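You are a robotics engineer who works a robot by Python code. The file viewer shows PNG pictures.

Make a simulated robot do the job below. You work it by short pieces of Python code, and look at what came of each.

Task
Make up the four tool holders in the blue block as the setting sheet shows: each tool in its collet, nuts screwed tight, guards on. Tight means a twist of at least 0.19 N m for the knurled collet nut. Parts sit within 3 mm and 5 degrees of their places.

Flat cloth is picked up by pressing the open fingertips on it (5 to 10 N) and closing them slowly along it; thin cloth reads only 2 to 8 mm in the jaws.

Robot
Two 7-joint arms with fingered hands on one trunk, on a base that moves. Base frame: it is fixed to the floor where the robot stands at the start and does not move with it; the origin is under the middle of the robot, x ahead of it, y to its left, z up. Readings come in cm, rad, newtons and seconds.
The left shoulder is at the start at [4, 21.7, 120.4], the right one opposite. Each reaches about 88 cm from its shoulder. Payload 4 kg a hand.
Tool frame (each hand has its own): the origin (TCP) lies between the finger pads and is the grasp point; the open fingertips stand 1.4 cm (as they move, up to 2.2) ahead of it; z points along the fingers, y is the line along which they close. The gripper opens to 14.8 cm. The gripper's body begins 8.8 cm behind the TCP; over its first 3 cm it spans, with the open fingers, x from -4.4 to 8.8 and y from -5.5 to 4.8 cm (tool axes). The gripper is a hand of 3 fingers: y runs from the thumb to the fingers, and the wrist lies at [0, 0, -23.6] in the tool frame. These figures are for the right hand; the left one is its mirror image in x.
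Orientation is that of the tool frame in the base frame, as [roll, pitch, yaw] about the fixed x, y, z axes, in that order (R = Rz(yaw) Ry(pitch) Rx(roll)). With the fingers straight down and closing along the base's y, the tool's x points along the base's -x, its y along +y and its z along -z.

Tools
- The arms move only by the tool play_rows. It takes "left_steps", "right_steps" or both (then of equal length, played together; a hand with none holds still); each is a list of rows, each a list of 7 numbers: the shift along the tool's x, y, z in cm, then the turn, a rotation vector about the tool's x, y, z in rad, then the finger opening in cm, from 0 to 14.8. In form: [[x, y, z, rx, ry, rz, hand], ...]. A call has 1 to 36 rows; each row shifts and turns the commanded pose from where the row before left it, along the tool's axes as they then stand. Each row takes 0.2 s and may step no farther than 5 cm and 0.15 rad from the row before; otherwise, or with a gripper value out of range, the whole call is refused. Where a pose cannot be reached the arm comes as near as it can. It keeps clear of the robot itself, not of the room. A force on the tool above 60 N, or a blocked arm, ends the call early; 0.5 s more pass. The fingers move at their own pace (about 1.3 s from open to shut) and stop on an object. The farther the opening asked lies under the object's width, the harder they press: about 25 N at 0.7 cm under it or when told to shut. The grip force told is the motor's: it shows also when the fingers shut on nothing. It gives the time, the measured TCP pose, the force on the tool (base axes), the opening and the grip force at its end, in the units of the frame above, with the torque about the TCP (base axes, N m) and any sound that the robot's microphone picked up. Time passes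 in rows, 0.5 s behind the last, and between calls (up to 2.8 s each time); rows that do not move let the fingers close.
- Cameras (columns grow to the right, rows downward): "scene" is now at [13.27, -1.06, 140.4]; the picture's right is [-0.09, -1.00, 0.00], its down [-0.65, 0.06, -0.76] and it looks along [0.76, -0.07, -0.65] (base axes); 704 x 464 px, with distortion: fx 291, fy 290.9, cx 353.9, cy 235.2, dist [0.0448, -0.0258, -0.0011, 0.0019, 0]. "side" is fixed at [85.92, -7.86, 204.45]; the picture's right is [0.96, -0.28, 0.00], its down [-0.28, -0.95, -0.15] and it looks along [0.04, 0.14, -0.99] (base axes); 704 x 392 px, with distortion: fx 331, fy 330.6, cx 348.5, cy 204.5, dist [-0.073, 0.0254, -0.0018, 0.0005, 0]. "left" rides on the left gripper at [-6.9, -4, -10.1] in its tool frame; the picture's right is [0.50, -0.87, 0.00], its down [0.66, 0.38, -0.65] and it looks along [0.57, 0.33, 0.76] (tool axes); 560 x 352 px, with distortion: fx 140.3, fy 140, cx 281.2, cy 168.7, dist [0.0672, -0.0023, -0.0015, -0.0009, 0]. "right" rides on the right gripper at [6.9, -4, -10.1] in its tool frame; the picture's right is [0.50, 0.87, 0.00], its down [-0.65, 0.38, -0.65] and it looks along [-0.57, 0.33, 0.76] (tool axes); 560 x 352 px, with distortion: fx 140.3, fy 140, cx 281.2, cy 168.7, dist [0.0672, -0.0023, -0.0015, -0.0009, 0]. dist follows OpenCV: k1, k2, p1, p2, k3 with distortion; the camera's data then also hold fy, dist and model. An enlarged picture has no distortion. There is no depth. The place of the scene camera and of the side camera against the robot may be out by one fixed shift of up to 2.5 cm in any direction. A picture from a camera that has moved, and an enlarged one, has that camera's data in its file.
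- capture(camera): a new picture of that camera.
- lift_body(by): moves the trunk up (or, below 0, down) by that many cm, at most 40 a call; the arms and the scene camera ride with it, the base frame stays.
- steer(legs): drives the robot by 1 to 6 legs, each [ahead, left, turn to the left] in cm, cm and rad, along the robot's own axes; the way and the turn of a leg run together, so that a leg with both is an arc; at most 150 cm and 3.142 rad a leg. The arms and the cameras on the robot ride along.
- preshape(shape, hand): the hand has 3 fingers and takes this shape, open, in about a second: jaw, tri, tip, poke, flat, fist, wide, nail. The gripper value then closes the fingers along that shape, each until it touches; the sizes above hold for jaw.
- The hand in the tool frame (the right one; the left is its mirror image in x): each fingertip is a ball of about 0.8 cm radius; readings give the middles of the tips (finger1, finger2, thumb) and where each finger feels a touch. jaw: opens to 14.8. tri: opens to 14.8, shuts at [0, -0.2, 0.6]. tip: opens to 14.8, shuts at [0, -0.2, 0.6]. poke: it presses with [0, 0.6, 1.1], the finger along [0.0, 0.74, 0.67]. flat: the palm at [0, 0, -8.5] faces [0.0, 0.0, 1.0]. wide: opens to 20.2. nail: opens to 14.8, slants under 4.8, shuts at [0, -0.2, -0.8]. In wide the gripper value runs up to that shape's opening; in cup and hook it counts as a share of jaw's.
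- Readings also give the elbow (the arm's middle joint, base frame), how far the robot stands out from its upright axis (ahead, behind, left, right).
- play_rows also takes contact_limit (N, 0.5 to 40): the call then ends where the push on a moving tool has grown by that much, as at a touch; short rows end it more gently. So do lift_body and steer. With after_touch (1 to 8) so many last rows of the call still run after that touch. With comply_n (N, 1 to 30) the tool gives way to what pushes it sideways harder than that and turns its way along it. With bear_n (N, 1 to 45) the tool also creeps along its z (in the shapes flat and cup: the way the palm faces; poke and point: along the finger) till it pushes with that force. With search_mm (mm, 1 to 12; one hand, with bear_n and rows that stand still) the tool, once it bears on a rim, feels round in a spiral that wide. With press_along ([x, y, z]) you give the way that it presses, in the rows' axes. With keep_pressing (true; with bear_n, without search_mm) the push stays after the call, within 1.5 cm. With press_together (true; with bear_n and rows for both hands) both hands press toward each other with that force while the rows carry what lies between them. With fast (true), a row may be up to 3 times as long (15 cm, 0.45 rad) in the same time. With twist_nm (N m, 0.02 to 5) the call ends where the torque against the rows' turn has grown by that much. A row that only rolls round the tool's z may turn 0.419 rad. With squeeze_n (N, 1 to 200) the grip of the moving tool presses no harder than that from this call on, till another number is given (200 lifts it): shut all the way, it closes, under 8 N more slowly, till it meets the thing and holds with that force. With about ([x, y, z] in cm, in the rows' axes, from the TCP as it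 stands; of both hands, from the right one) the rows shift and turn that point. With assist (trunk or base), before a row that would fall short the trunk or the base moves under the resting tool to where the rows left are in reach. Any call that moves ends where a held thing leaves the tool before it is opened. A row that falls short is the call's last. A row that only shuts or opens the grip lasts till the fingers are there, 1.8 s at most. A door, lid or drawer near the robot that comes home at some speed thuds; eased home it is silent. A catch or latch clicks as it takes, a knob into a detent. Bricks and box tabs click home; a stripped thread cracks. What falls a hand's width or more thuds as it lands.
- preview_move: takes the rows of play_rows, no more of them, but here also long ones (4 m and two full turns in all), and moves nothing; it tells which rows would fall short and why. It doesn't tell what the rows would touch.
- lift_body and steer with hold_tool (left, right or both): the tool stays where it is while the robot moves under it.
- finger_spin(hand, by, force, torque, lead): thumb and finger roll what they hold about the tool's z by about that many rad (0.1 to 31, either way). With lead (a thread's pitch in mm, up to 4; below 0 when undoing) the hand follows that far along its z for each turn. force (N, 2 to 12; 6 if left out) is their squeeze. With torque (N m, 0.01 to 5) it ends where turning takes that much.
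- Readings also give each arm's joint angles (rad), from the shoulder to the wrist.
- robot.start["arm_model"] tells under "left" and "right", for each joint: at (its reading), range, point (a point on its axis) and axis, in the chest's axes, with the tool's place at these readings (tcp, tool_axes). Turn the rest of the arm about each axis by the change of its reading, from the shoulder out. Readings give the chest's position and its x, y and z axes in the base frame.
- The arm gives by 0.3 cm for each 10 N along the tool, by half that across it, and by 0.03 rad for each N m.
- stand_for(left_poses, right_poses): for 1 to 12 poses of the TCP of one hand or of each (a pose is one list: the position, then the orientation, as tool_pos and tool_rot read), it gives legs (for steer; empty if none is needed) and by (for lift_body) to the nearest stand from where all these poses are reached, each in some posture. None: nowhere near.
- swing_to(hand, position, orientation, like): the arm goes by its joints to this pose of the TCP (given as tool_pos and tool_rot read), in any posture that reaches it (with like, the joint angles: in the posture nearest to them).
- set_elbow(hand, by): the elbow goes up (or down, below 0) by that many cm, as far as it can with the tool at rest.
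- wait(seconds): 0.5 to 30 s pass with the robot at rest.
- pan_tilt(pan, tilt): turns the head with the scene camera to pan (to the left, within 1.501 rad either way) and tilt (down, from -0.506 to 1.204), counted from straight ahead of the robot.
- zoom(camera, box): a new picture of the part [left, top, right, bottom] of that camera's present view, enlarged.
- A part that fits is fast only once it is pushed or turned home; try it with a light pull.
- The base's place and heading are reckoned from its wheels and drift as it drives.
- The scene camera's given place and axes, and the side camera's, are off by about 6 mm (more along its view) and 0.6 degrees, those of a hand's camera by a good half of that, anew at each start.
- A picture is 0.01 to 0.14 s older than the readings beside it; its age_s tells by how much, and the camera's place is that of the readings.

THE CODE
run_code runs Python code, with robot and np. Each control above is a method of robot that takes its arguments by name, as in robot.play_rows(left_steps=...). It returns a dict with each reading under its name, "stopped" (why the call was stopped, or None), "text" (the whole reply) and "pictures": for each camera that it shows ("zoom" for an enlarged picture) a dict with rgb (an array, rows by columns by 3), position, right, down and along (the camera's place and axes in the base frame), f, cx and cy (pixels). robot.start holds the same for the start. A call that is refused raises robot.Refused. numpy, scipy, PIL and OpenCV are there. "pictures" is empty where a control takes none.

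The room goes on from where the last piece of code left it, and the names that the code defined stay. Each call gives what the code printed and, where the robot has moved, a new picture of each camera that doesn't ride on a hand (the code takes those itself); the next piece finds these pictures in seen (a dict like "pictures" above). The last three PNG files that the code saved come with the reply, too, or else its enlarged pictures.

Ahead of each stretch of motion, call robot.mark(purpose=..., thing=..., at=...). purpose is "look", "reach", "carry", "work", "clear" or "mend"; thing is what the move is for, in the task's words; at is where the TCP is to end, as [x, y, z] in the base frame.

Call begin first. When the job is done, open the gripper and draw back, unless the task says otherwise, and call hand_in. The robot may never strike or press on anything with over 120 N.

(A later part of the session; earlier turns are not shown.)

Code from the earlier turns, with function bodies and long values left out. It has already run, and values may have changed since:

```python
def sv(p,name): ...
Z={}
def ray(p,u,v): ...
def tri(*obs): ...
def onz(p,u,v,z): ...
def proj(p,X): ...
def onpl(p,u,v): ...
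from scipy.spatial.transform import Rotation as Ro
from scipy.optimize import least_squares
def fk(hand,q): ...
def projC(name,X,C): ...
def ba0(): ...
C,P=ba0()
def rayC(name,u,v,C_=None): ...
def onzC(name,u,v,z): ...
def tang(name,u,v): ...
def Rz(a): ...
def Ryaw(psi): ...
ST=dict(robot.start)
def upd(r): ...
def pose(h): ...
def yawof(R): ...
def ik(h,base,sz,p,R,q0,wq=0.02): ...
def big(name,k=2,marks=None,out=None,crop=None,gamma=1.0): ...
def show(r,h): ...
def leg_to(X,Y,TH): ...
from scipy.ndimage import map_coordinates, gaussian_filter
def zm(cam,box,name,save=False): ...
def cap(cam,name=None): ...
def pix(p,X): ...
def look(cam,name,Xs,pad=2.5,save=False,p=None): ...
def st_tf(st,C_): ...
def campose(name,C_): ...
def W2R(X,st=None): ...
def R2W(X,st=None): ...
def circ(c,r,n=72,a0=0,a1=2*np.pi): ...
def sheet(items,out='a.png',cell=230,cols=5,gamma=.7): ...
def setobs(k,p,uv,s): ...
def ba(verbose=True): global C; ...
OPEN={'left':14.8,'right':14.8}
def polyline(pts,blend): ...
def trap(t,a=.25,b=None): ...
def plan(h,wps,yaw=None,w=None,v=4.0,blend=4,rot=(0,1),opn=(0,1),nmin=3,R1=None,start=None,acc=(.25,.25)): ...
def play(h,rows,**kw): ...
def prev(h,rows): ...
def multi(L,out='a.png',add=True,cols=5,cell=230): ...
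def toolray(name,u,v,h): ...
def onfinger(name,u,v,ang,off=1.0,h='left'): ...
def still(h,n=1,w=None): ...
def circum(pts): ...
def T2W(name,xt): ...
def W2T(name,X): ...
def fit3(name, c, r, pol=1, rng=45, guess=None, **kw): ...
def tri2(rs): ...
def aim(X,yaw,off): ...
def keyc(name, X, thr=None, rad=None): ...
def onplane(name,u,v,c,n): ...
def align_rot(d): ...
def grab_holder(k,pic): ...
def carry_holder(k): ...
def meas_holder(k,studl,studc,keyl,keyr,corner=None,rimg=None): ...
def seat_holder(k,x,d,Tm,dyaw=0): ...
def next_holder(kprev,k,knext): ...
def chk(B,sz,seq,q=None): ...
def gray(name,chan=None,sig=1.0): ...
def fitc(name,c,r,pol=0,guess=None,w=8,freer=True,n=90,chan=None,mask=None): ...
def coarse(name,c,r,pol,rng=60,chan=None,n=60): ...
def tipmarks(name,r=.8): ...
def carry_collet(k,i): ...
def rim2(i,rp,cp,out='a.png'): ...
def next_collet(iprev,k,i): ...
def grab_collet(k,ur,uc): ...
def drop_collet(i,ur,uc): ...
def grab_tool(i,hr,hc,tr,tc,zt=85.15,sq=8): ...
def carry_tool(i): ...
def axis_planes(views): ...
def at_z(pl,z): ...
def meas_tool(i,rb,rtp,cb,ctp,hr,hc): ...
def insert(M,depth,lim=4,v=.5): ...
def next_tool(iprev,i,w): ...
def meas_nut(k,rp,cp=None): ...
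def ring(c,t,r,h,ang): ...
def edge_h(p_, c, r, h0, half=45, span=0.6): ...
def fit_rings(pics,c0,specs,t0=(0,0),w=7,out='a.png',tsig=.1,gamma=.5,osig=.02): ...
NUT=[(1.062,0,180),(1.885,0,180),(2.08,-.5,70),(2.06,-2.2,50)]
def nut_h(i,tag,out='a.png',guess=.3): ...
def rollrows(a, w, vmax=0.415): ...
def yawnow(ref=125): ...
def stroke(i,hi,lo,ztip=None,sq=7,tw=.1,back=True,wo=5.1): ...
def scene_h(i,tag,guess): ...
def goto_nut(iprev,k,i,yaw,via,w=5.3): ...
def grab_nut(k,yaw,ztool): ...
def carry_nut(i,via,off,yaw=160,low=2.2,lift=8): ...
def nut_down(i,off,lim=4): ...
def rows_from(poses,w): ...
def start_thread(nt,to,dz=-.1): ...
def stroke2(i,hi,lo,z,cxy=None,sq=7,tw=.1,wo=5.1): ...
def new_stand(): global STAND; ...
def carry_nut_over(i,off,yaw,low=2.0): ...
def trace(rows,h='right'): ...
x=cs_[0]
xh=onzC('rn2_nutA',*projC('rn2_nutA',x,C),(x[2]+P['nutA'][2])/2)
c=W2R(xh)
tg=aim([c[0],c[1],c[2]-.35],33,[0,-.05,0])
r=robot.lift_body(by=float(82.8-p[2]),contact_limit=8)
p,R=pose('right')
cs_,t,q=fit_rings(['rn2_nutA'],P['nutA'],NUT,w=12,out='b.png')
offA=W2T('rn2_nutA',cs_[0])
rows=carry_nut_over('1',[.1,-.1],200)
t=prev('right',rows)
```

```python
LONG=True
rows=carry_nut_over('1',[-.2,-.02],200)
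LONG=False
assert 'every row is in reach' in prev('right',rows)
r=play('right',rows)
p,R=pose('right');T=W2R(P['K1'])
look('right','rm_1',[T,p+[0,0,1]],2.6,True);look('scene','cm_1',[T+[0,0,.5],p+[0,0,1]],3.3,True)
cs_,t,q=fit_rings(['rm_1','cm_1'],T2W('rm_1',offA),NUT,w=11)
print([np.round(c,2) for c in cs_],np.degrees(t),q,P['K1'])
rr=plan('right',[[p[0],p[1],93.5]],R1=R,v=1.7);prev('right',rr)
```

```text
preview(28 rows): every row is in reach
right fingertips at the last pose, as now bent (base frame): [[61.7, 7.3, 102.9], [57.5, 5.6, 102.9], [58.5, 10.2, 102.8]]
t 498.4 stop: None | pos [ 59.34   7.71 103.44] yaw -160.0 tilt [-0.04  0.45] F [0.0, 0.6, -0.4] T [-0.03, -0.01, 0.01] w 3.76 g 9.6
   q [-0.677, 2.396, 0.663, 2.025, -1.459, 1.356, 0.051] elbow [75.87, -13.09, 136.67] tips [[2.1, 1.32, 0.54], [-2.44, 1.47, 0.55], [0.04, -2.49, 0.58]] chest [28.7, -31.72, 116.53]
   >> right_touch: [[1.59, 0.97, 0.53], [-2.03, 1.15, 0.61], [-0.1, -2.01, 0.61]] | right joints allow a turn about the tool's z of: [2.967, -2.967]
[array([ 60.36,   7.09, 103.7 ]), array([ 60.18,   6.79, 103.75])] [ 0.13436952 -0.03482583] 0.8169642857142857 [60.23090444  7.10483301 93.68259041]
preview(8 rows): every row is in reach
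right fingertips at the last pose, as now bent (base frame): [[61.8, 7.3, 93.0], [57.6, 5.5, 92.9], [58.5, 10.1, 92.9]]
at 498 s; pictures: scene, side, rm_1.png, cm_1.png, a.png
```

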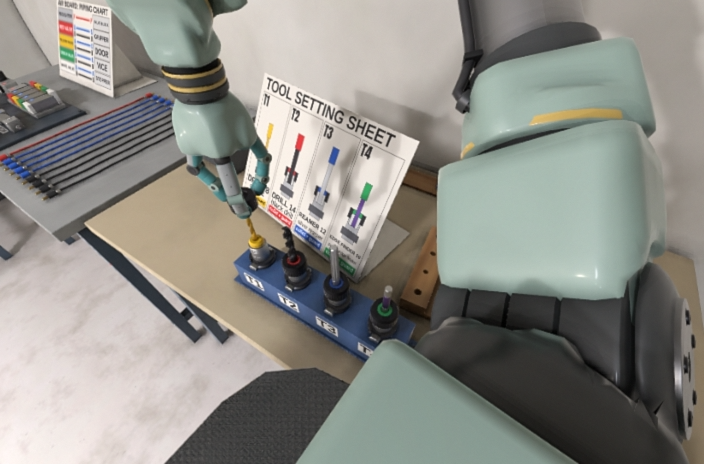

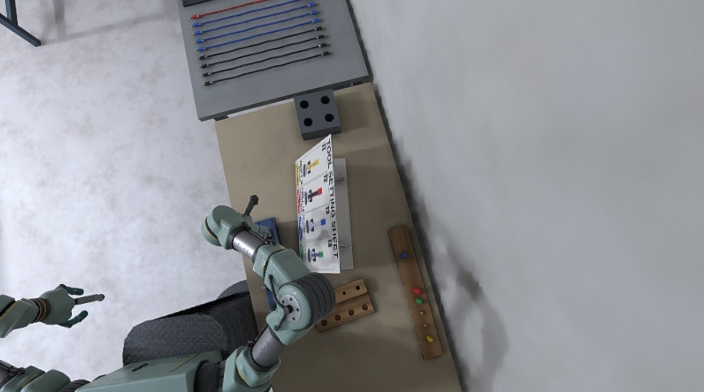

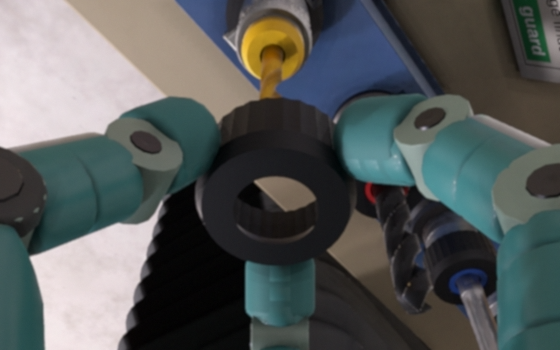

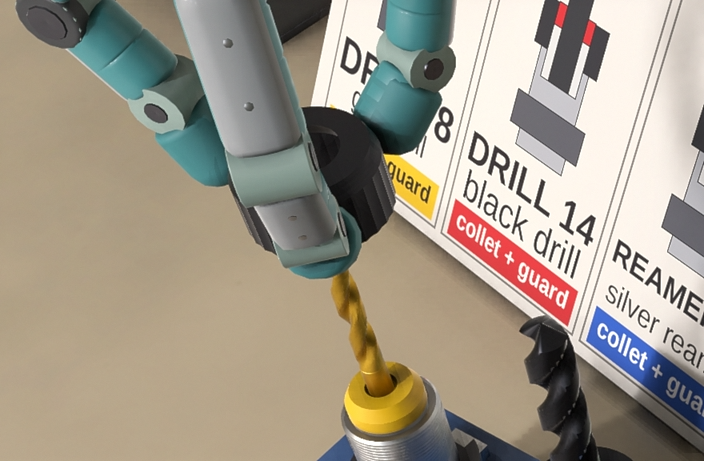

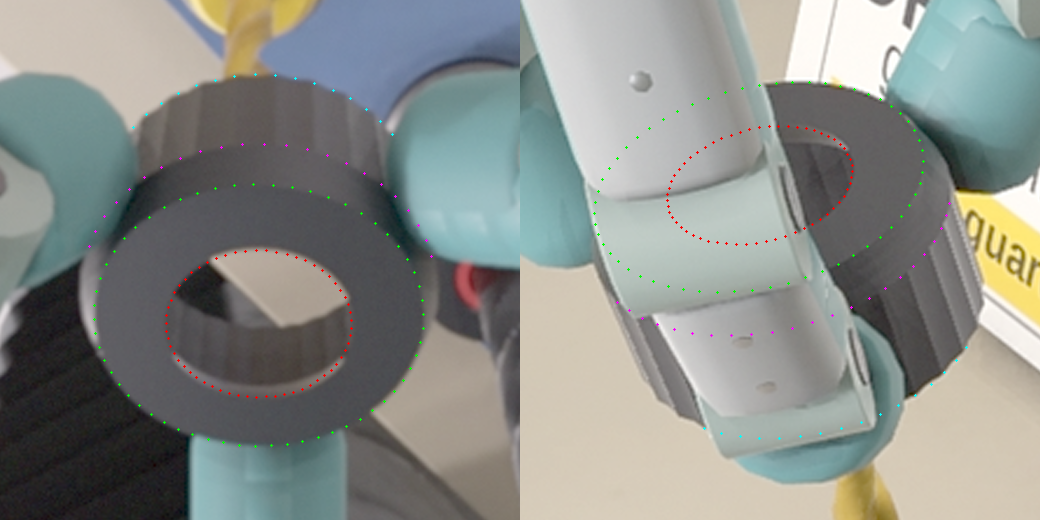

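```python
fin,nt=nut_down('1',offA)
K=W2R(P['K1']);look('right','rd_1',[K],3.2,True);look('scene','cd_1',[K],4,True)
print(circum(ST['right_touch']))
```

```text
nut tool [-0.14  0.05 -0.19] tilt [ 0.13 -0.03] 0.82 to axis [-0.1   0.1  -9.95]
TCP when flush [59.24  7.81 93.49]
t 500.2 stop: None | pos [59.22  7.88 95.58] yaw -160.0 tilt [-0.04  0.45] F [0.7, 0.4, -0.4] T [-0.02, -0.02, -0.01] w 3.76 g 10.2
   q [-0.845, 2.396, 0.628, 2.073, -1.585, 1.176, 0.223] elbow [76.01, -10.07, 133.22] tips [[2.1, 1.32, 0.54], [-2.44, 1.47, 0.55], [0.04, -2.49, 0.58]] chest [28.69, -31.72, 116.52]
   >> right_touch: [[1.53, 1.09, 0.49], [-2.01, 1.16, 0.48], [-0.07, -1.98, 0.5]] | right joints allow a turn about the tool's z of: [2.793, -3.142]
xy off [-0.02  0.07]
t 502.6 stop: stopped in row 7 (right hand): the force on the tool changed by as much as was asked; the commanded pose now lies on the row's line, as far along as the tool got | pos [59.21  7.91 94.01] yaw -160.0 tilt [-0.04  0.45] F [-1.8, 1.6, 1.5] T [0.04, 0.02, 0.0] w 3.76 g 10.2
   q [-0.881, 2.4, 0.62, 2.077, -1.613, 1.136, 0.258] elbow [76.24, -9.29, 132.72] tips [[2.1, 1.32, 0.54], [-2.5, 1.55, 0.5], [0.04, -2.49, 0.58]] chest [28.63, -31.75, 116.61]
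   >> right_touch: [[1.55, 0.99, 0.47], [-1.99, 1.21, 0.51], [-0.09, -1.96, 0.51]] | right joints allow a turn about the tool's z of: [2.793, -3.142] | stopped in row 7 (right hand): the force on the tool changed by as much as was asked; the commanded pose now lies on the row's line, as far along as the tool got
nut top over collet top 0.52
(array([-0.28,  0.08]), 2.05)
at 503 s; pictures: scene, side, a.png, rd_1.png, cd_1.png
```

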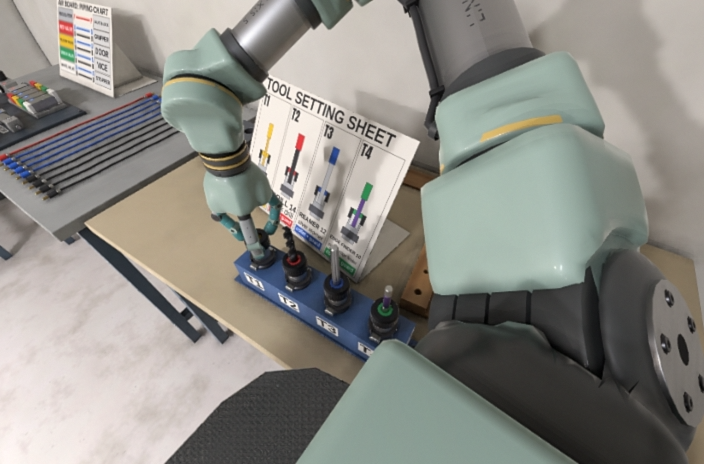

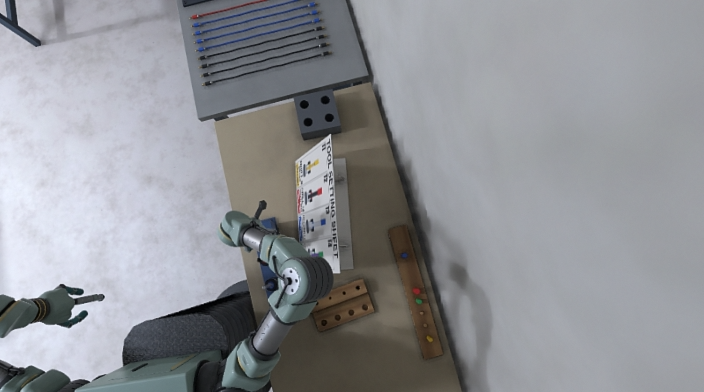

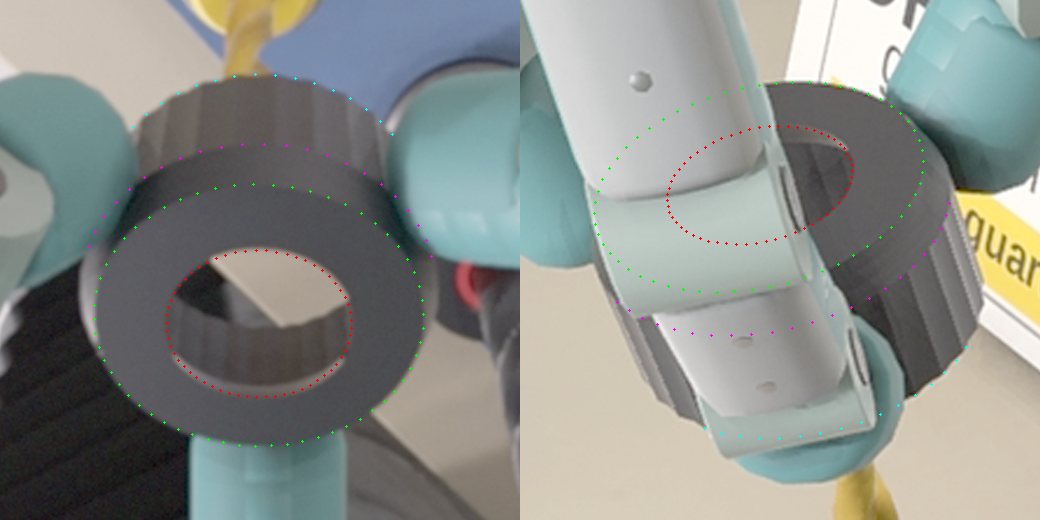

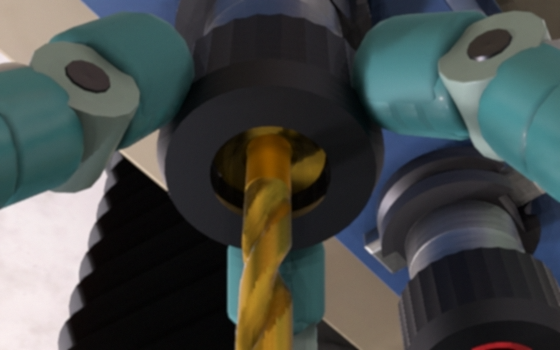

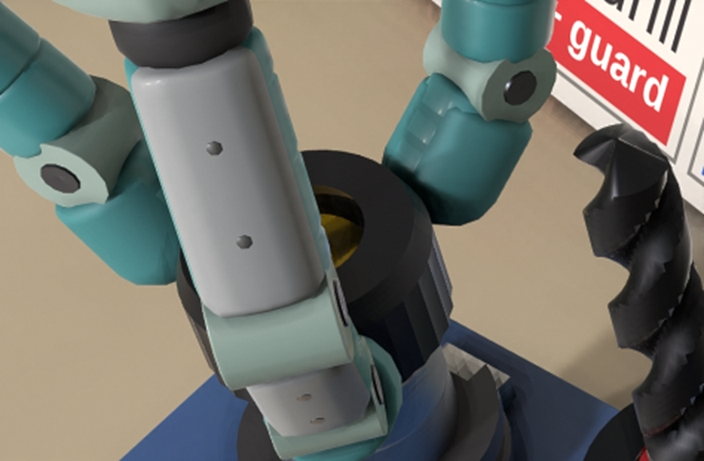

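```python
K=W2R(P['K1']);robot.mark(purpose='work',thing='screw the collet nut on T1 tight',at=[K[0],K[1],93.4])
r=start_thread([-.22,.06,-.2],118,dz=-.06);tot1=82
h=scene_h('1','1a',.5)
assert not r['stopped']
for z in(93.8,93.7,93.6,93.5,93.4,93.35,93.3):
    r=stroke2('1',360,118,z)
    y=yawnow(239);tot1+=360-y
    h=scene_h('1','1b',max(0,.55-tot1/360*.15));print('tot',tot1)
    if r['stopped'] or ST['right_elbow'][2]<120 or 'out of reach' in r['text']: break
```

```text
t 505.6 stop: None | pos [59.24  7.53 93.94] yaw 118.1 tilt [ 0.42 -0.1 ] F [-1.2, 1.6, 3.6] T [0.0, 0.02, 0.06] w 3.76 g 10.0
   q [-0.888, 2.395, 0.634, 2.082, -1.628, 1.161, 1.693] elbow [76.26, -9.21, 132.25] tips [[2.1, 1.32, 0.54], [-2.42, 1.54, 0.56], [-0.05, -2.42, 0.5]] chest [28.5, -31.81, 116.53]
   >> right_touch: [[1.6, 1.08, 0.55], [-1.99, 1.36, 0.45], [-0.03, -1.87, 0.5]] | right joints allow a turn about the tool's z of: [1.396, -4.712]
   nut top over collet (scene) 0.431 0.79
t 514.2 stop: None | pos [59.03  7.85 93.62] yaw 117.5 tilt [-0.16  0.24] F [-3.6, 1.5, -0.8] T [0.05, 0.08, 0.06] w 3.94 g 7.0
   q [-0.897, 2.393, 0.635, 2.079, -1.628, 1.148, 1.702] elbow [76.27, -9.49, 132.28] tips [[2.41, 1.41, 0.62], [-2.31, 1.26, 0.56], [0.01, -2.61, 0.48]] chest [28.51, -31.77, 116.52]
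   >> right_touch: [[1.87, 1.18, 0.7], [-1.68, 1.08, 0.55], [0.01, -1.89, 0.46]] | right joints allow a turn about the tool's z of: [1.396, -4.538]
   nut top over collet (scene) 0.452 0.77
tot 324.4523147777069
t 522.2 stop: None | pos [59.16  7.9  93.65] yaw 118.5 tilt [-0.13 -0.07] F [-1.6, 1.9, -0.8] T [0.0, 0.05, 0.04] w 3.94 g 7.6
   q [-0.894, 2.398, 0.632, 2.072, -1.614, 1.15, 1.679] elbow [76.2, -9.61, 132.05] tips [[2.48, 1.34, 0.55], [-2.25, 1.31, 0.48], [0.0, -2.57, 0.6]] chest [28.62, -31.75, 116.41]
   >> right_touch: [[2.06, 1.1, 0.54], [-1.71, 1.03, 0.53], [-0.02, -1.95, 0.51]] | right joints allow a turn about the tool's z of: [1.396, -4.538]
   nut top over collet (scene) 0.348 0.81
tot 565.9306861952441
t 529.7 stop: None | pos [59.12  7.84 93.67] yaw 117.3 tilt [0.05 0.09] F [-2.8, 1.6, 0.5] T [0.0, 0.08, 0.06] w 3.89 g 7.3
   q [-0.894, 2.4, 0.632, 2.075, -1.62, 1.148, 1.702] elbow [76.2, -9.61, 132.05] tips [[2.55, 1.4, 0.5], [-2.23, 1.19, 0.51], [0.01, -2.6, 0.53]] chest [28.61, -31.74, 116.38]
   >> right_touch: [[1.86, 1.1, 0.52], [-1.72, 1.02, 0.55], [0.09, -2.08, 0.48]] | right joints allow a turn about the tool's z of: [1.396, -4.538]
   nut top over collet (scene) 0.237 0.79
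tot 808.6696103882472
t 537.5 stop: None | pos [59.1   7.82 93.52] yaw 118.3 tilt [-0.08  0.35] F [-2.6, 1.7, 0.2] T [0.04, 0.04, 0.04] w 3.84 g 6.6
   q [-0.901, 2.396, 0.632, 2.077, -1.63, 1.141, 1.695] elbow [76.11, -9.36, 131.93] tips [[2.37, 1.52, 0.5], [-2.33, 1.32, 0.53], [-0.03, -2.47, 0.64]] chest [28.63, -31.71, 116.5]
   >> right_touch: [[1.99, 1.13, 0.47], [-1.7, 1.03, 0.54], [-0.03, -1.97, 0.5]] | right joints allow a turn about the tool's z of: [1.396, -4.538]
   nut top over collet (scene) 0.088 0.78
tot 1050.3774386817026
t 545.2 stop: None | pos [59.11  7.82 93.41] yaw 117.9 tilt [-0.13  0.06] F [-2.5, 0.5, -0.1] T [0.02, 0.07, 0.04] w 3.9 g 7.4
   q [-0.901, 2.4, 0.625, 2.079, -1.625, 1.131, 1.703] elbow [76.13, -9.11, 132.16] tips [[2.39, 1.37, 0.68], [-2.16, 1.28, 0.64], [0.01, -2.66, 0.51]] chest [28.62, -31.72, 116.52]
   >> right_touch: [[1.92, 1.14, 0.58], [-1.75, 0.95, 0.67], [0.01, -2.16, 0.46]] | right joints allow a turn about the tool's z of: [1.396, -4.538]
   nut top over collet (scene) -0.056 0.84
tot 1292.4859724215053
t 552.5 stop: stopped in row 25 (right hand): the torque grew by the amount asked; the commanded pose is now the measured one | pos [59.22  7.7  93.32] yaw -168.7 tilt [ 0.04 -0.2 ] F [0.1, -0.1, -0.2] T [-0.02, -0.03, 0.03] w 3.72 g 7.2
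   q [-0.885, 2.421, 0.595, 2.073, -1.597, 1.108, 0.417] elbow [75.32, -8.85, 132.81] tips [[1.96, 1.55, 0.49], [-2.44, 1.3, 0.6], [-0.06, -2.69, 0.64]] chest [28.67, -31.75, 116.49]
   >> right_touch: [[1.54, 1.04, 0.46], [-1.99, 0.95, 0.61], [0.02, -2.19, 0.67]] | right joints allow a turn about the tool's z of: [2.618, -3.316] | stopped in row 25 (right hand): the torque grew by the amount asked; the commanded pose is now the measured one
   nut top over collet (scene) -0.156 0.74
tot 1461.198703857428
at 553 s; pictures: scene, side, a.png
```

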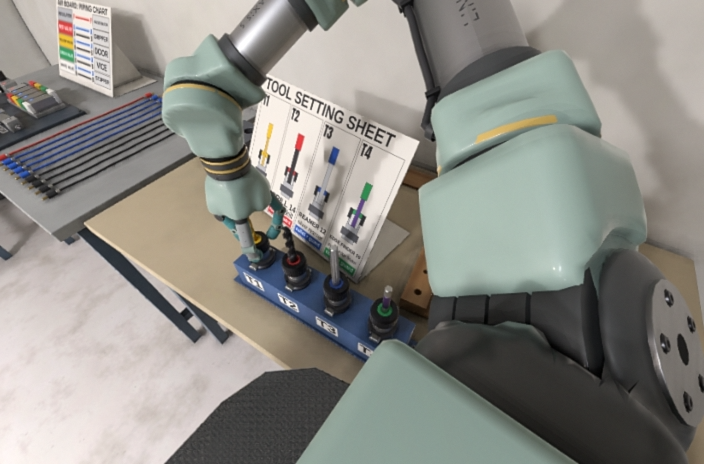

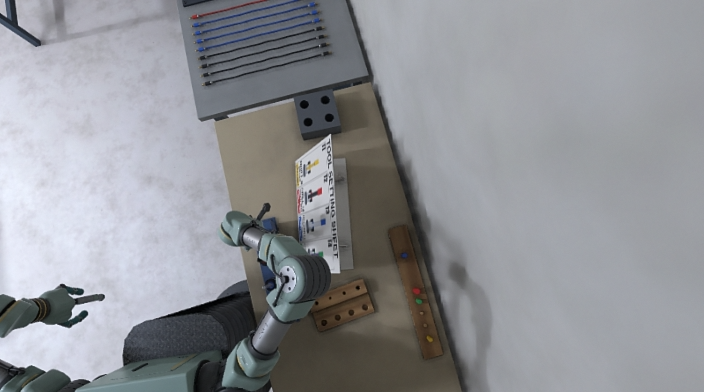

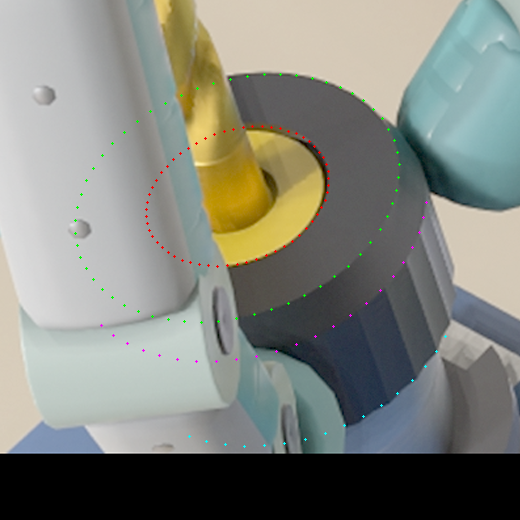

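```python
r=play('right',still('right',2,0)+[[0,0,0,0,0,.06,0]]*14,squeeze_n=22,twist_nm=.30)
print(ST['right_torque'],ST['right_touch'])
```

```text
t 555.0 stop: stopped in row 7 (right hand): the torque grew by the amount asked; the commanded pose is now the measured one | pos [59.05  7.62 93.31] yaw 178.6 tilt [ 0.05 -0.49] F [-1.3, -0.2, 0.5] T [-0.03, -0.06, 0.24] w 3.71 g 22.3
   q [-0.887, 2.428, 0.592, 2.07, -1.585, 1.103, 0.637] elbow [75.75, -8.69, 133.23] tips [[2.24, 1.1, 0.54], [-2.07, 1.44, 0.6], [-0.03, -2.64, 0.6]] chest [28.55, -31.76, 116.6]
   >> right_touch: [[1.76, 0.74, 0.47], [-1.77, 1.12, 0.57], [0.03, -2.1, 0.63]] | right joints allow a turn about the tool's z of: [2.269, -3.491] | stopped in row 7 (right hand): the torque grew by the amount asked; the commanded pose is now the measured one
[-0.03, -0.06, 0.24] [[1.76, 0.74, 0.47], [-1.77, 1.12, 0.57], [0.03, -2.1, 0.63]]
at 555 s; pictures: scene, side
```

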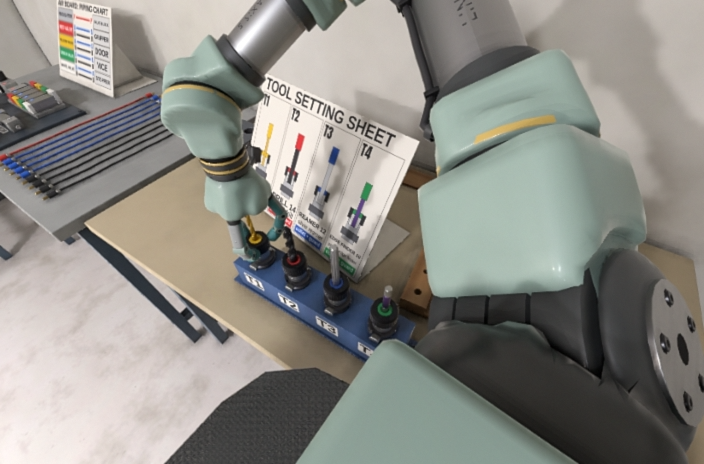

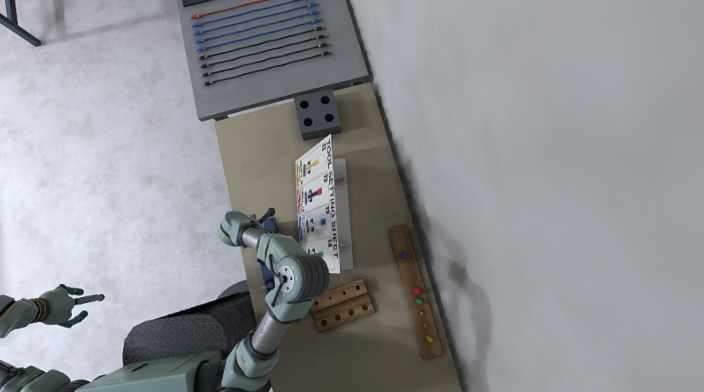

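```python
r=play('right',[[0,0,0,0,0,.03,0]]*2+still('right',2,0),twist_nm=.2)
print(ST['right_torque'])
```

```text
t 556.5 stop: None | pos [59.04  7.62 93.31] yaw 175.5 tilt [-0.02 -0.26] F [-1.3, -1.8, -0.1] T [-0.05, -0.04, 0.35] w 3.71 g 22.2
   q [-0.885, 2.428, 0.59, 2.073, -1.588, 1.098, 0.696] elbow [75.75, -8.69, 133.23] tips [[2.11, 1.19, 0.6], [-2.07, 1.44, 0.6], [-0.03, -2.64, 0.6]] chest [28.55, -31.78, 116.6]
   >> right_touch: [[1.84, 0.87, 0.51], [-1.86, 1.12, 0.6], [0.0, -2.04, 0.58]] | right joints allow a turn about the tool's z of: [2.269, -3.665]
[-0.05, -0.04, 0.35]
at 557 s; pictures: scene, side
```

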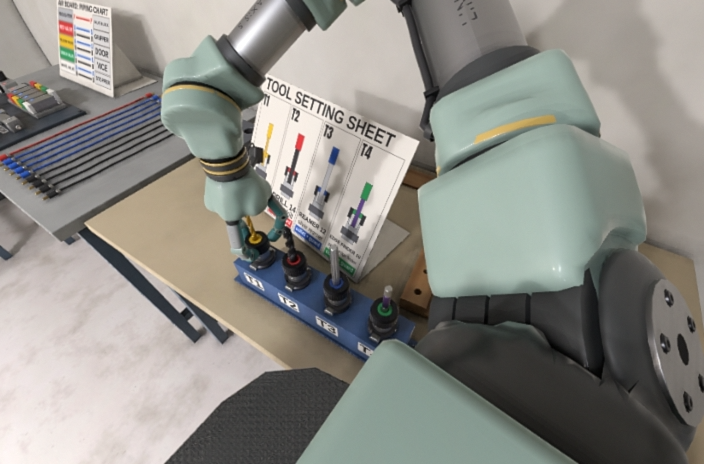

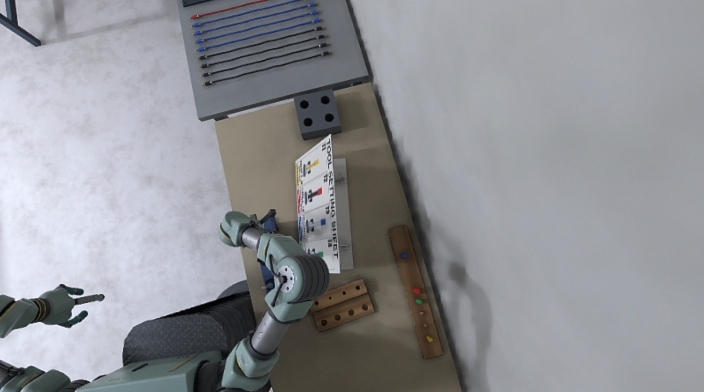

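```python
print(C)
print({k:np.round(v,2).tolist() for k,v in P.items()})
look('side','sg_all',[W2R(P['gred']),W2R(P['gyel'])],4,True);look('side','sg_b',[W2R(P['gblue'])],4,True)
```

```text
{'scene': array([ 4.18994317e-02, -1.67377754e-01,  1.16794153e+00,  8.32753588e-04,
        2.33331525e-03, -1.94612117e-04]), 'side': array([-0.33340481,  0.04061858, -0.01051143,  0.00482782, -0.00237143,
       -0.00132464]), 'left': array([-4.13522430e-02, -6.91342479e-02,  2.49224126e-01,  1.47154342e-04,
       -2.60257570e-03, -1.87630464e-03]), 'right': array([ 9.29110826e-02,  3.60064399e-01, -2.71936128e-01,  2.52883764e-03,
        5.86835588e-04,  3.51426032e-04]), 'shift': array([ 1.33278867, -0.1318375 , -1.76850344]), 'st': {0: array([0., 0., 0.]), 1: array([-0.05994021, -0.04772537,  0.00456813]), 2: array([ 0.02374632,  0.1634863 , -0.02114402]), 3: array([ 0.28110204,  0.08570137, -0.02114402])}, 'sh': {0: array([0., 0., 0.]), 1: array([0.02474062, 0.07452969, 0.00953986]), 2: array([ 0.28181831,  0.01687005, -0.0164792 ]), 3: array([ 0.28181831,  0.01687005, -0.0164792 ])}}
{'H_fl': [94.49, 49.73, 92.57], 'H_fr': [94.0, 42.55, 92.57], 'H_nl': [86.52, 50.25, 92.57], 'H_nr': [86.03, 43.07, 92.58], 'T1': [60.13, 7.09, 87.5], 'T2': [59.94, -1.38, 87.5], 'T3': [59.74, -9.86, 87.51], 'T4': [59.55, -18.32, 87.51], 'black_hole': [86.69, -19.58, 83.35], 'black_top': [86.73, -19.53, 91.49], 'blk_fr': [62.85, -22.83, 87.51], 'blk_nl': [56.82, 11.55, 87.5], 'blk_nr': [55.98, -22.66, 87.5], 'cblue': [87.27, -26.97, 83.9], 'cgreen': [76.9, -27.66, 83.92], 'cred': [71.76, -27.98, 83.91], 'cyel': [82.08, -27.32, 83.9], 'edge_hole': [81.55, -19.88, 83.35], 'edge_top': [81.56, -19.88, 89.65], 'footL': [53.96, 51.82, 0.0], 'ggreen': [106.04, -30.16, 84.15], 'gold_hole': [76.36, -20.26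, 83.36], 'gold_top': [76.46, -20.26, 90.35], 'gred': [106.25, -26.47, 84.17], 'gyel': [105.74, -43.62, 84.15], 'k1f': [62.39, 7.01, 88.24], 'k1n': [57.9, 7.13, 88.24], 'k4f': [61.77, -18.36, 88.23], 'k4n': [57.34, -18.26, 88.2], 'lthumb': [34.83, 20.48, 107.92], 'ltip1': [42.06, 32.9, 107.99], 'nutB': [106.51, -17.09, 83.11], 'nutC': [105.52, -38.97, 83.1], 'nutD': [105.83, -47.52, 83.1], 'peg': [106.0, -34.65, 81.83], 'plate_nr': [55.43, -24.88, 80.42], 'rack_fr': [97.27, 38.49, 87.49], 'rack_nl': [83.35, 54.33, 87.5], 'rack_nr': [82.38, 39.46, 87.49], 'ream_hole': [71.21, -20.58, 83.36], 'ream_top': [71.26, -20.57, 92.67], 'rtip1': [32.01, -34.77, 116.06], 'rtip2': [46.34, -34.74, 115.95], 'sh_bl': [77.2, 32.32, 80.27], 'sh_tl': [91.88, 29.06, 106.46], 'sh_tr': [82.84, -11.9, 106.64], 'strip_nr': [102.27, -50.49, 80.86], 'tabL': [49.98, 57.34, 79.97], 'nutA': [106.6, -6.33, 83.12], 'gblue': [105.88, -13.28, 84.17], 'N4': [59.63, -18.34, 92.57], 'N1': [60.23, 7.11, 92.58], 'N2': [59.93, -1.32, 92.58], 'N3': [59.8, -9.79, 92.57], 'K1': [60.23, 7.1, 93.68], 'K2': [59.93, -1.32, 93.68], 'K3': [59.8, -9.8, 93.67], 'K4': [59.63, -18.34, 93.66]}
at 557 s; pictures: sg_all.png, sg_b.png
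```

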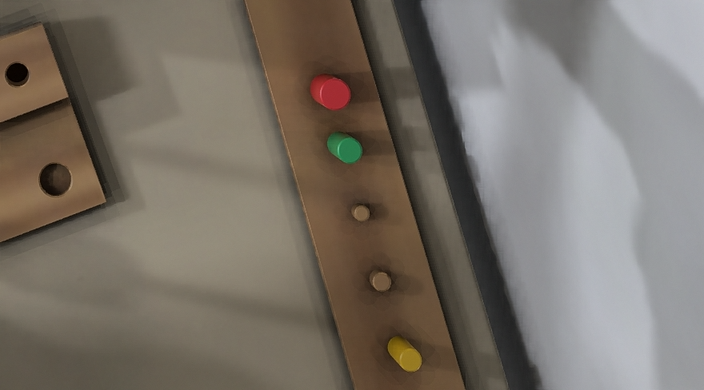

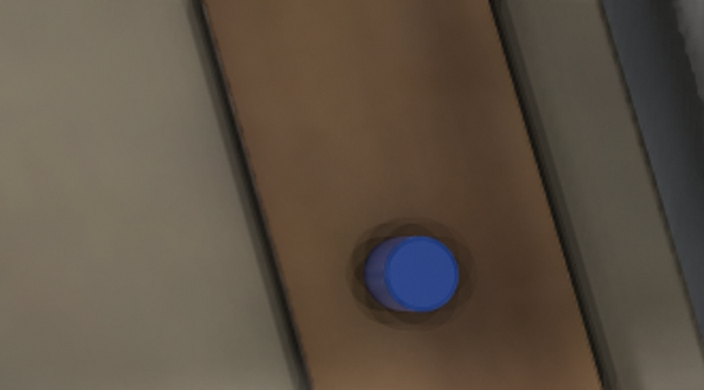

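```python
GR={'gyel':.72,'gred':1.0,'gblue':.9,'ggreen':.8}
def side_guard(k,show_=True):
    look('side','sg_'+k,[W2R(P[k])],4)
    f=fitc('sg_'+k,P[k],GR[k]-.06,0,None,w=6);print(k,'side dxy',np.round(f['c']-P[k],2)[:2],'r',round(f['r'],2),round(f['inl'],2));return f
it=[]
for k in GR:
    f=side_guard(k);it.append(('sg_'+k,k,[f['pts']]))
sheet(it,'a.png',cell=260)
def goto_guard_rows(k,yaw,via,zc,w=3.2,hov=2.6,rot=(.2,.8)):
    p,R=pose('right');n=W2R(P[k]);tg=aim([n[0],n[1],n[2]+hov],yaw,[0,-.05,0])
    return plan('right',[[p[0],p[1],zc]]+[[v[0],v[1],v[2] or zc] for v in via]+[[tg[0]-1,tg[1],94],tg],yaw=yaw,w=w,opn=(.3,.8),rot=rot,v=4.3,blend=[2.5]+[10]*len(via)+[4],acc=(.3,.35)),tg
OPEN['right']=5.3
rows,tg=goto_guard_rows('gyel',33,[[68,-16,106.5]],106)
OPEN['right']=0
ext=plan('right',[tg-[0,0,3]],yaw=33,v=1.4,start=(tg,Ryaw(np.radians(33))));ext=[r[:6]+[3.2] for r in ext]
prev('right',rows+ext);print(np.round(trace(rows),1))
```

```text
gyel side dxy [ 0.09 -0.02] r 0.72 0.9
gred side dxy [0.13 0.  ] r 0.97 0.52
gblue side dxy [ 0.11 -0.04] r 0.86 0.7
ggreen side dxy [0.07 0.01] r 0.76 0.58
Traceback (most recent call last):
  File "code130", line 16, in <module>
    prev('right',rows+ext);print(np.round(trace(rows),1))
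    ~~~~^^^^^^^^^^^^^^^^^^
  File "code27", line 36, in prev
    t=robot.preview_move(**{h+'_steps':rows})['text'];print('preview(%d rows):'%len(rows),t);return t
      ~~~~~~~~~~~~~~~~~~^^^^^^^^^^^^^^^^^^^^^
Refused: the rows must be a list of 1 to 36 entries
at 557 s; pictures: a.png
```

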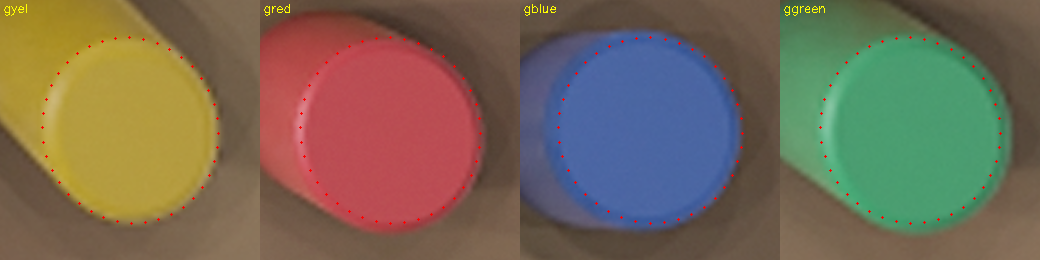

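```python
print(len(rows));ext=[[0,0,3,0,0,0,3.2]]
prev('right',rows+ext);print(np.round(trace(rows),1))
```

```text
36
Traceback (most recent call last):
  File "code131", line 2, in <module>
    prev('right',rows+ext);print(np.round(trace(rows),1))
    ~~~~^^^^^^^^^^^^^^^^^^
  File "code27", line 36, in prev
    t=robot.preview_move(**{h+'_steps':rows})['text'];print('preview(%d rows):'%len(rows),t);return t
      ~~~~~~~~~~~~~~~~~~^^^^^^^^^^^^^^^^^^^^^
Refused: the rows must be a list of 1 to 36 entries
at 557 s; pictures: none, as the robot has not moved
```

```python
OPEN['right']=5.3
rows,tg=goto_guard_rows('gyel',33,[[68,-16,106.5]],106,rot=(.1,.88))
OPEN['right']=0
print(len(rows));prev('right',rows+ext);print(np.round(trace(rows),1))
```

```text
31
preview(32 rows): every row is in reach
right fingertips at the last pose, as now bent (base frame): [[102.6, -42.6, 83.2], [106.1, -40.1, 83.1], [106.5, -44.6, 83.1]]
[[ 59.    7.6  93.5 176. ]
 [ 59.    7.6  94.2 176. ]
 [ 59.    7.6  95.4 176. ]
 [ 59.    7.6  97.  175. ]
 [ 59.    7.6  99.1 173. ]
 [ 59.    7.6 101.6 169. ]
 [ 59.1   7.5 104.6 164. ]
 [ 60.1   4.9 106.1 157. ]
 [ 61.5   1.2 106.1 150. ]
 [ 63.   -2.8 106.2 143. ]
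 [ 64.5  -6.8 106.3 135. ]
 [ 66.3 -10.6 106.2 128. ]
 [ 68.5 -14.3 105.9 120. ]
 [ 71.2 -17.5 105.3 113. ]
 [ 74.2 -20.3 104.4 106. ]
 [ 77.6 -22.8 103.2  98. ]
 [ 80.9 -25.2 102.1  91. ]
 [ 84.3 -27.6 100.9  84. ]
 [ 87.6 -29.9  99.8  76. ]
 [ 91.  -32.3  98.7  69. ]
 [ 94.2 -34.6  97.6  61. ]
 [ 97.2 -36.7  96.6  54. ]
 [ 99.8 -38.6  95.7  47. ]
 [102.1 -40.2  94.8  41. ]
 [103.9 -41.4  93.4  37. ]
 [104.9 -41.9  91.6  34. ]
 [105.2 -42.   89.9  33. ]
 [105.4 -42.   88.5  33. ]
 [105.6 -42.   87.5  33. ]
 [105.6 -42.   86.9  33. ]
 [105.7 -42.   86.7  33. ]]
at 557 s; pictures: scene, side
```

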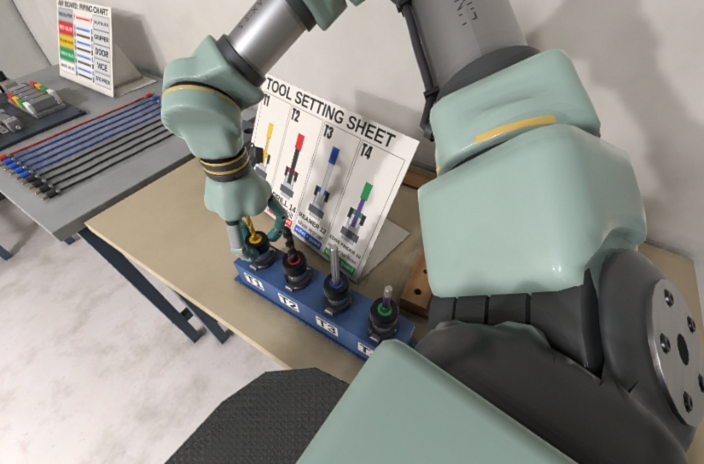

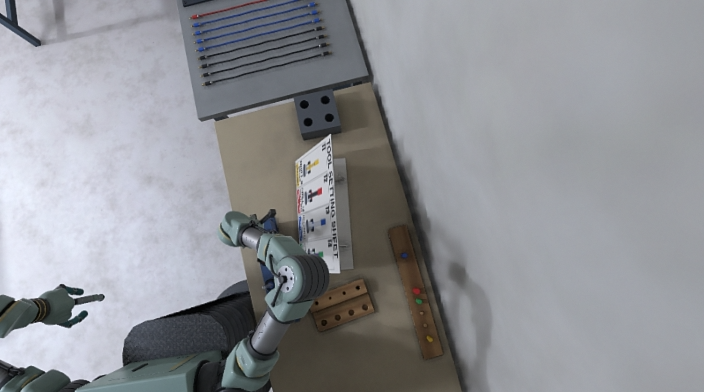

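```python
p,R=pose('right')
robot.mark(purpose='clear',thing='collet nut on T1',at=[p[0],p[1],106])
play('right',still('right',1,5.3))
rows,tg=goto_guard_rows('gyel',33,[[68,-16,106.5]],106,rot=(.1,.88))
assert 'every row is in reach' in prev('right',rows+ext)
robot.mark(purpose='reach',thing='yellow guard',at=[tg[0],tg[1],83.85])
play('right',rows)
n=W2R(P['gyel']);look('right','rg_gyel',[n,n-[0,0,3]],2.6,True)
```

```text
t 557.7 stop: None | pos [59.08  7.66 93.29] yaw 174.8 tilt [-0.09 -0.31] F [0.4, -0.3, 0.3] T [0.02, 0.0, 0.01] w 5.26 g 0.0
   q [-0.885, 2.426, 0.59, 2.073, -1.588, 1.098, 0.707] elbow [75.48, -9.05, 132.85] tips [[2.98, 1.6, 0.64], [-3.02, 1.64, 0.58], [-0.02, -3.4, 0.58]] chest [28.57, -31.76, 116.6]
   >> right joints allow a turn about the tool's z of: [2.269, -3.665]
preview(32 rows): every row is in reach
right fingertips at the last pose, as now bent (base frame): [[102.3, -42.1, 83.2], [107.3, -38.8, 83.1], [107.5, -44.7, 83.2]]
t 566.2 stop: None | pos [105.71 -41.87  86.71] yaw 33.1 tilt [-0.1  -0.38] F [-0.3, 0.4, 0.1] T [0.02, -0.02, -0.04] w 3.11 g 0.1
   q [1.522, 2.182, -1.803, 1.213, -1.918, 1.581, 1.012] elbow [80.12, -51.91, 117.03] tips [[2.11, 1.2, 0.62], [-2.06, 1.27, 0.57], [0.0, -2.45, 0.54]] chest [28.79, -32.09, 116.61]
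   >> right joints allow a turn about the tool's z of: [2.094, -4.014]
at 566 s; pictures: scene, side, rg_gyel.png
```

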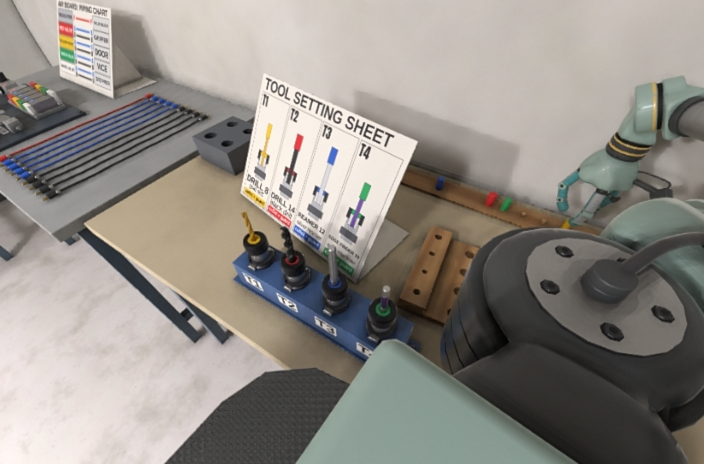

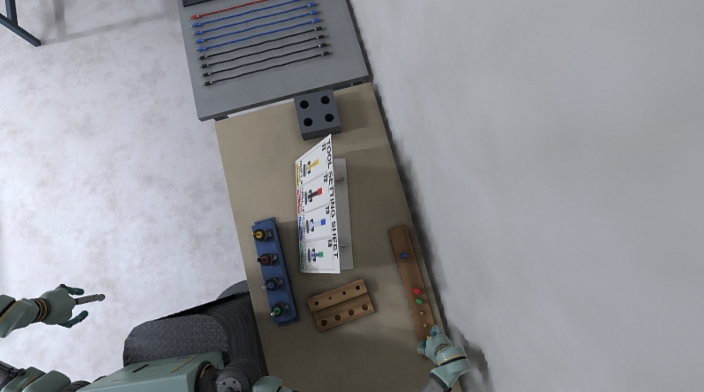

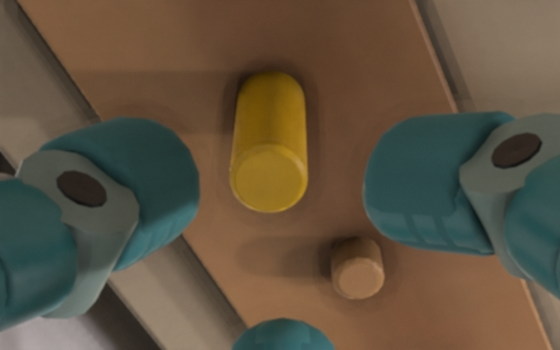

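```python
def cyl_pts(p_,c,t,R,L,parts,ch=.06):
    # outline points of a cap: returns list of (3-D points, 3-D tangents)
    o,_=campose(p_,C);Rm=Ro.from_rotvec([-t[1],t[0],0]).as_matrix();v=Rm.T@(o-c);a0=np.arctan2(v[1],v[0]);D=np.hypot(v[0],v[1]);al=np.arccos(min(R/D,1))
    out=[]
    for part in parts:
        if part[0]=='top':
            a=a0+np.pi+np.radians(np.linspace(-part[1],part[1],int(part[1]/3)));X=ring(c,t,R-ch*.3,-ch*.7,a);T=ring(c,t,R-ch*.3,-ch*.7,a+.01)-X
        elif part[0]=='bot':
            a=a0+np.radians(np.linspace(-part[1],part[1],int(part[1]/2.5)));X=ring(c,t,R,-L,a);T=ring(c,t,R,-L,a+.01)-X
        else:
            s=part[1];h=-np.linspace(part[2],part[3],max(3,int((part[3]-part[2])*14)));a=a0+s*al
            X=c+np.stack([R*np.cos(a)+0*h,R*np.sin(a)+0*h,h],1)@Rm.T;T=np.tile(Rm[:,2]*.01*s,(len(h),1))
        out.append((X,T))
    return out
def fit_cyl(views,c0,R,L=3.3,t0=(0,0),w=10,out='a.png',tsig=.1,osig=.1,freeR=False,zsig=5,gamma=.7):
    pics=list(views);m=len(pics);x=np.array([*c0,*t0,R,L]+[0,0,0]*(m-1),float)
    ims={p_:gaussian_filter(np.sqrt(np.asarray(Z[p_]['rgb']).astype(float)+4),(1.1,1.1,0)) for p_ in pics}
    cen=lambda x,p_:x[:3] if pics.index(p_)==0 else x[:3]+x[4+3*pics.index(p_):7+3*pics.index(p_)]
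    def pts(x,p_):
        o=cyl_pts(p_,cen(x,p_),x[3:5],x[5],x[6],views[p_]);return np.concatenate([a for a,b in o]),np.concatenate([b for a,b in o])
    for ww in[w,w*.8,w*.6,3.5,3]:
        E=[]
        for p_ in pics:
            X,T=pts(x,p_);uv=projC(p_,X,C);t=projC(p_,X+T,C)-uv;nn=np.stack([t[:,1],-t[:,0]],1);nn/=np.linalg.norm(nn,axis=1)[:,None]
            s=np.arange(-ww,ww+.01,.25);q=uv[:,None]+nn[:,None]*s[None,:,None]
            g=np.sqrt(sum(gaussian_filter(np.gradient(map_coordinates(ims[p_][...,k],[q[...,1],q[...,0]],order=1,mode='nearest'),axis=1),(0,2))**2 for k in range(3)))
            i=g.argmax(1);ok=(i>0)&(i<len(s)-1)&(g.max(1)>.025);E.append((q[np.arange(len(i)),i],nn,ok))
        def f(x):
            return np.concatenate([np.sum((projC(p_,pts(x,p_)[0],C)-e)*nn,1)[ok] for p_,(e,nn,ok) in zip(pics,E)]+[x[3:5]/tsig,(x[5:7]-[R,L])/(.3 if freeR else .0005),x[7:]/osig,[(x[2]-c0[2])/zsig]])
        so=least_squares(f,x,loss='cauchy',f_scale=1.2) if freeR else least_squares(lambda y:f(np.concatenate([y[:5],[R,L],y[5:]])),np.delete(x,[5,6]),loss='cauchy',f_scale=1.2)
        x=so.x if freeR else np.concatenate([so.x[:5],[R,L],so.x[5:]])
    if out: sheet([(p_,'',[projC(p_,a,C) for a,b in cyl_pts(p_,cen(x,p_),x[3:5],x[5],x[6],views[p_])]) for p_ in pics],out,cell=520,gamma=gamma)
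    return dict(c=[cen(x,p_) for p_ in pics],t=x[3:5],R=x[5],L=x[6],q=float(np.mean(np.abs(so.fun)<1.2)))
FULL=[('top',85),('bot',70),('sil',1,.2,3.1),('sil',-1,.2,3.1)]
F=fit_cyl({'rg_gyel':FULL},P['gyel'],.72,w=16,tsig=.002);print(F,np.round(F['c'][0]-P['gyel'],2),W2T('rg_gyel',F['c'][0]))
F2=fit_cyl({'rg_gyel':FULL},onzC('rg_gyel',*projC('rg_gyel',F['c'][0],C),84.16),.72,w=5,tsig=.002,freeR=True,zsig=.002,out='b.png');print(F2,np.round(F2['c'][0]-P['gyel'],2),W2T('rg_gyel',F2['c'][0]))
```

```text
{'c': [array([105.84104644, -43.72551533,  84.03902837])], 't': array([-0.00459364, -0.00749416]), 'R': np.float64(0.72), 'L': np.float64(3.3), 'q': 0.9781021897810219} [ 0.1  -0.11 -0.11] [ 0.08951671 -0.29823858  2.67285049]
{'c': [array([105.80482398, -43.78474752,  84.15999841])], 't': array([-3.89626784e-04,  2.07184347e-05]), 'R': np.float64(0.7135609175800662), 'L': np.float64(3.1967658548003413), 'q': 0.9926470588235294} [ 0.06 -0.17  0.01] [ 0.15216348 -0.32995684  2.55233658]
at 566 s; pictures: a.png, b.png
```

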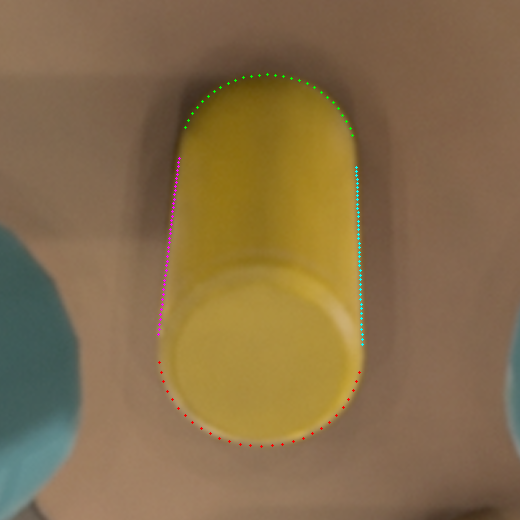

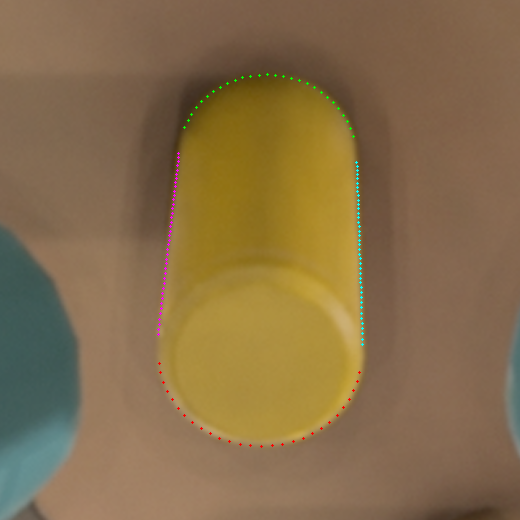

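```python
def grab_guard(k,cw,yaw,dz=-.4,sq=9):
    c=W2R(cw);tg=aim([c[0],c[1],c[2]+dz],yaw,[0,-.1,0]);p,R=pose('right')
    rows=plan('right',[[tg[0],tg[1],p[2]-1.1],tg],yaw=yaw,v=1.2,nmin=4,blend=.5)
    assert 'every row is in reach' in prev('right',rows)
    play('right',rows+still('right',1,0),squeeze_n=sq)
    print(circum(ST['right_touch']));look('right','rh_'+k,[c,c-[0,0,3]],2.2,True)
grab_guard('gyel',F2['c'][0],33)
```

```text
preview(4 rows): every row is in reach
right fingertips at the last pose, as now bent (base frame): [[103.3, -42.3, 83.2], [106.8, -40.0, 83.2], [107.0, -44.2, 83.2]]
t 568.7 stop: None | pos [105.74 -42.01  83.71] yaw 33.0 tilt [0.16 0.28] F [0.0, 0.2, -0.7] T [-0.02, 0.0, -0.02] w 1.06 g 6.1
   q [1.599, 2.175, -1.901, 1.18, -1.904, 1.517, 1.014] elbow [80.33, -51.69, 115.31] tips [[1.19, 0.68, 0.48], [-1.15, 0.6, 0.53], [0.0, -1.26, 0.51]] chest [28.81, -32.08, 116.61]
   >> right_touch: [[0.7, 0.48, 0.52], [-0.57, 0.38, 0.67], [-0.01, -0.65, 0.67]] | right joints allow a turn about the tool's z of: [2.094, -4.014]
(array([0.09, 0.07]), 0.73)
at 569 s; pictures: scene, side, rh_gyel.png
```

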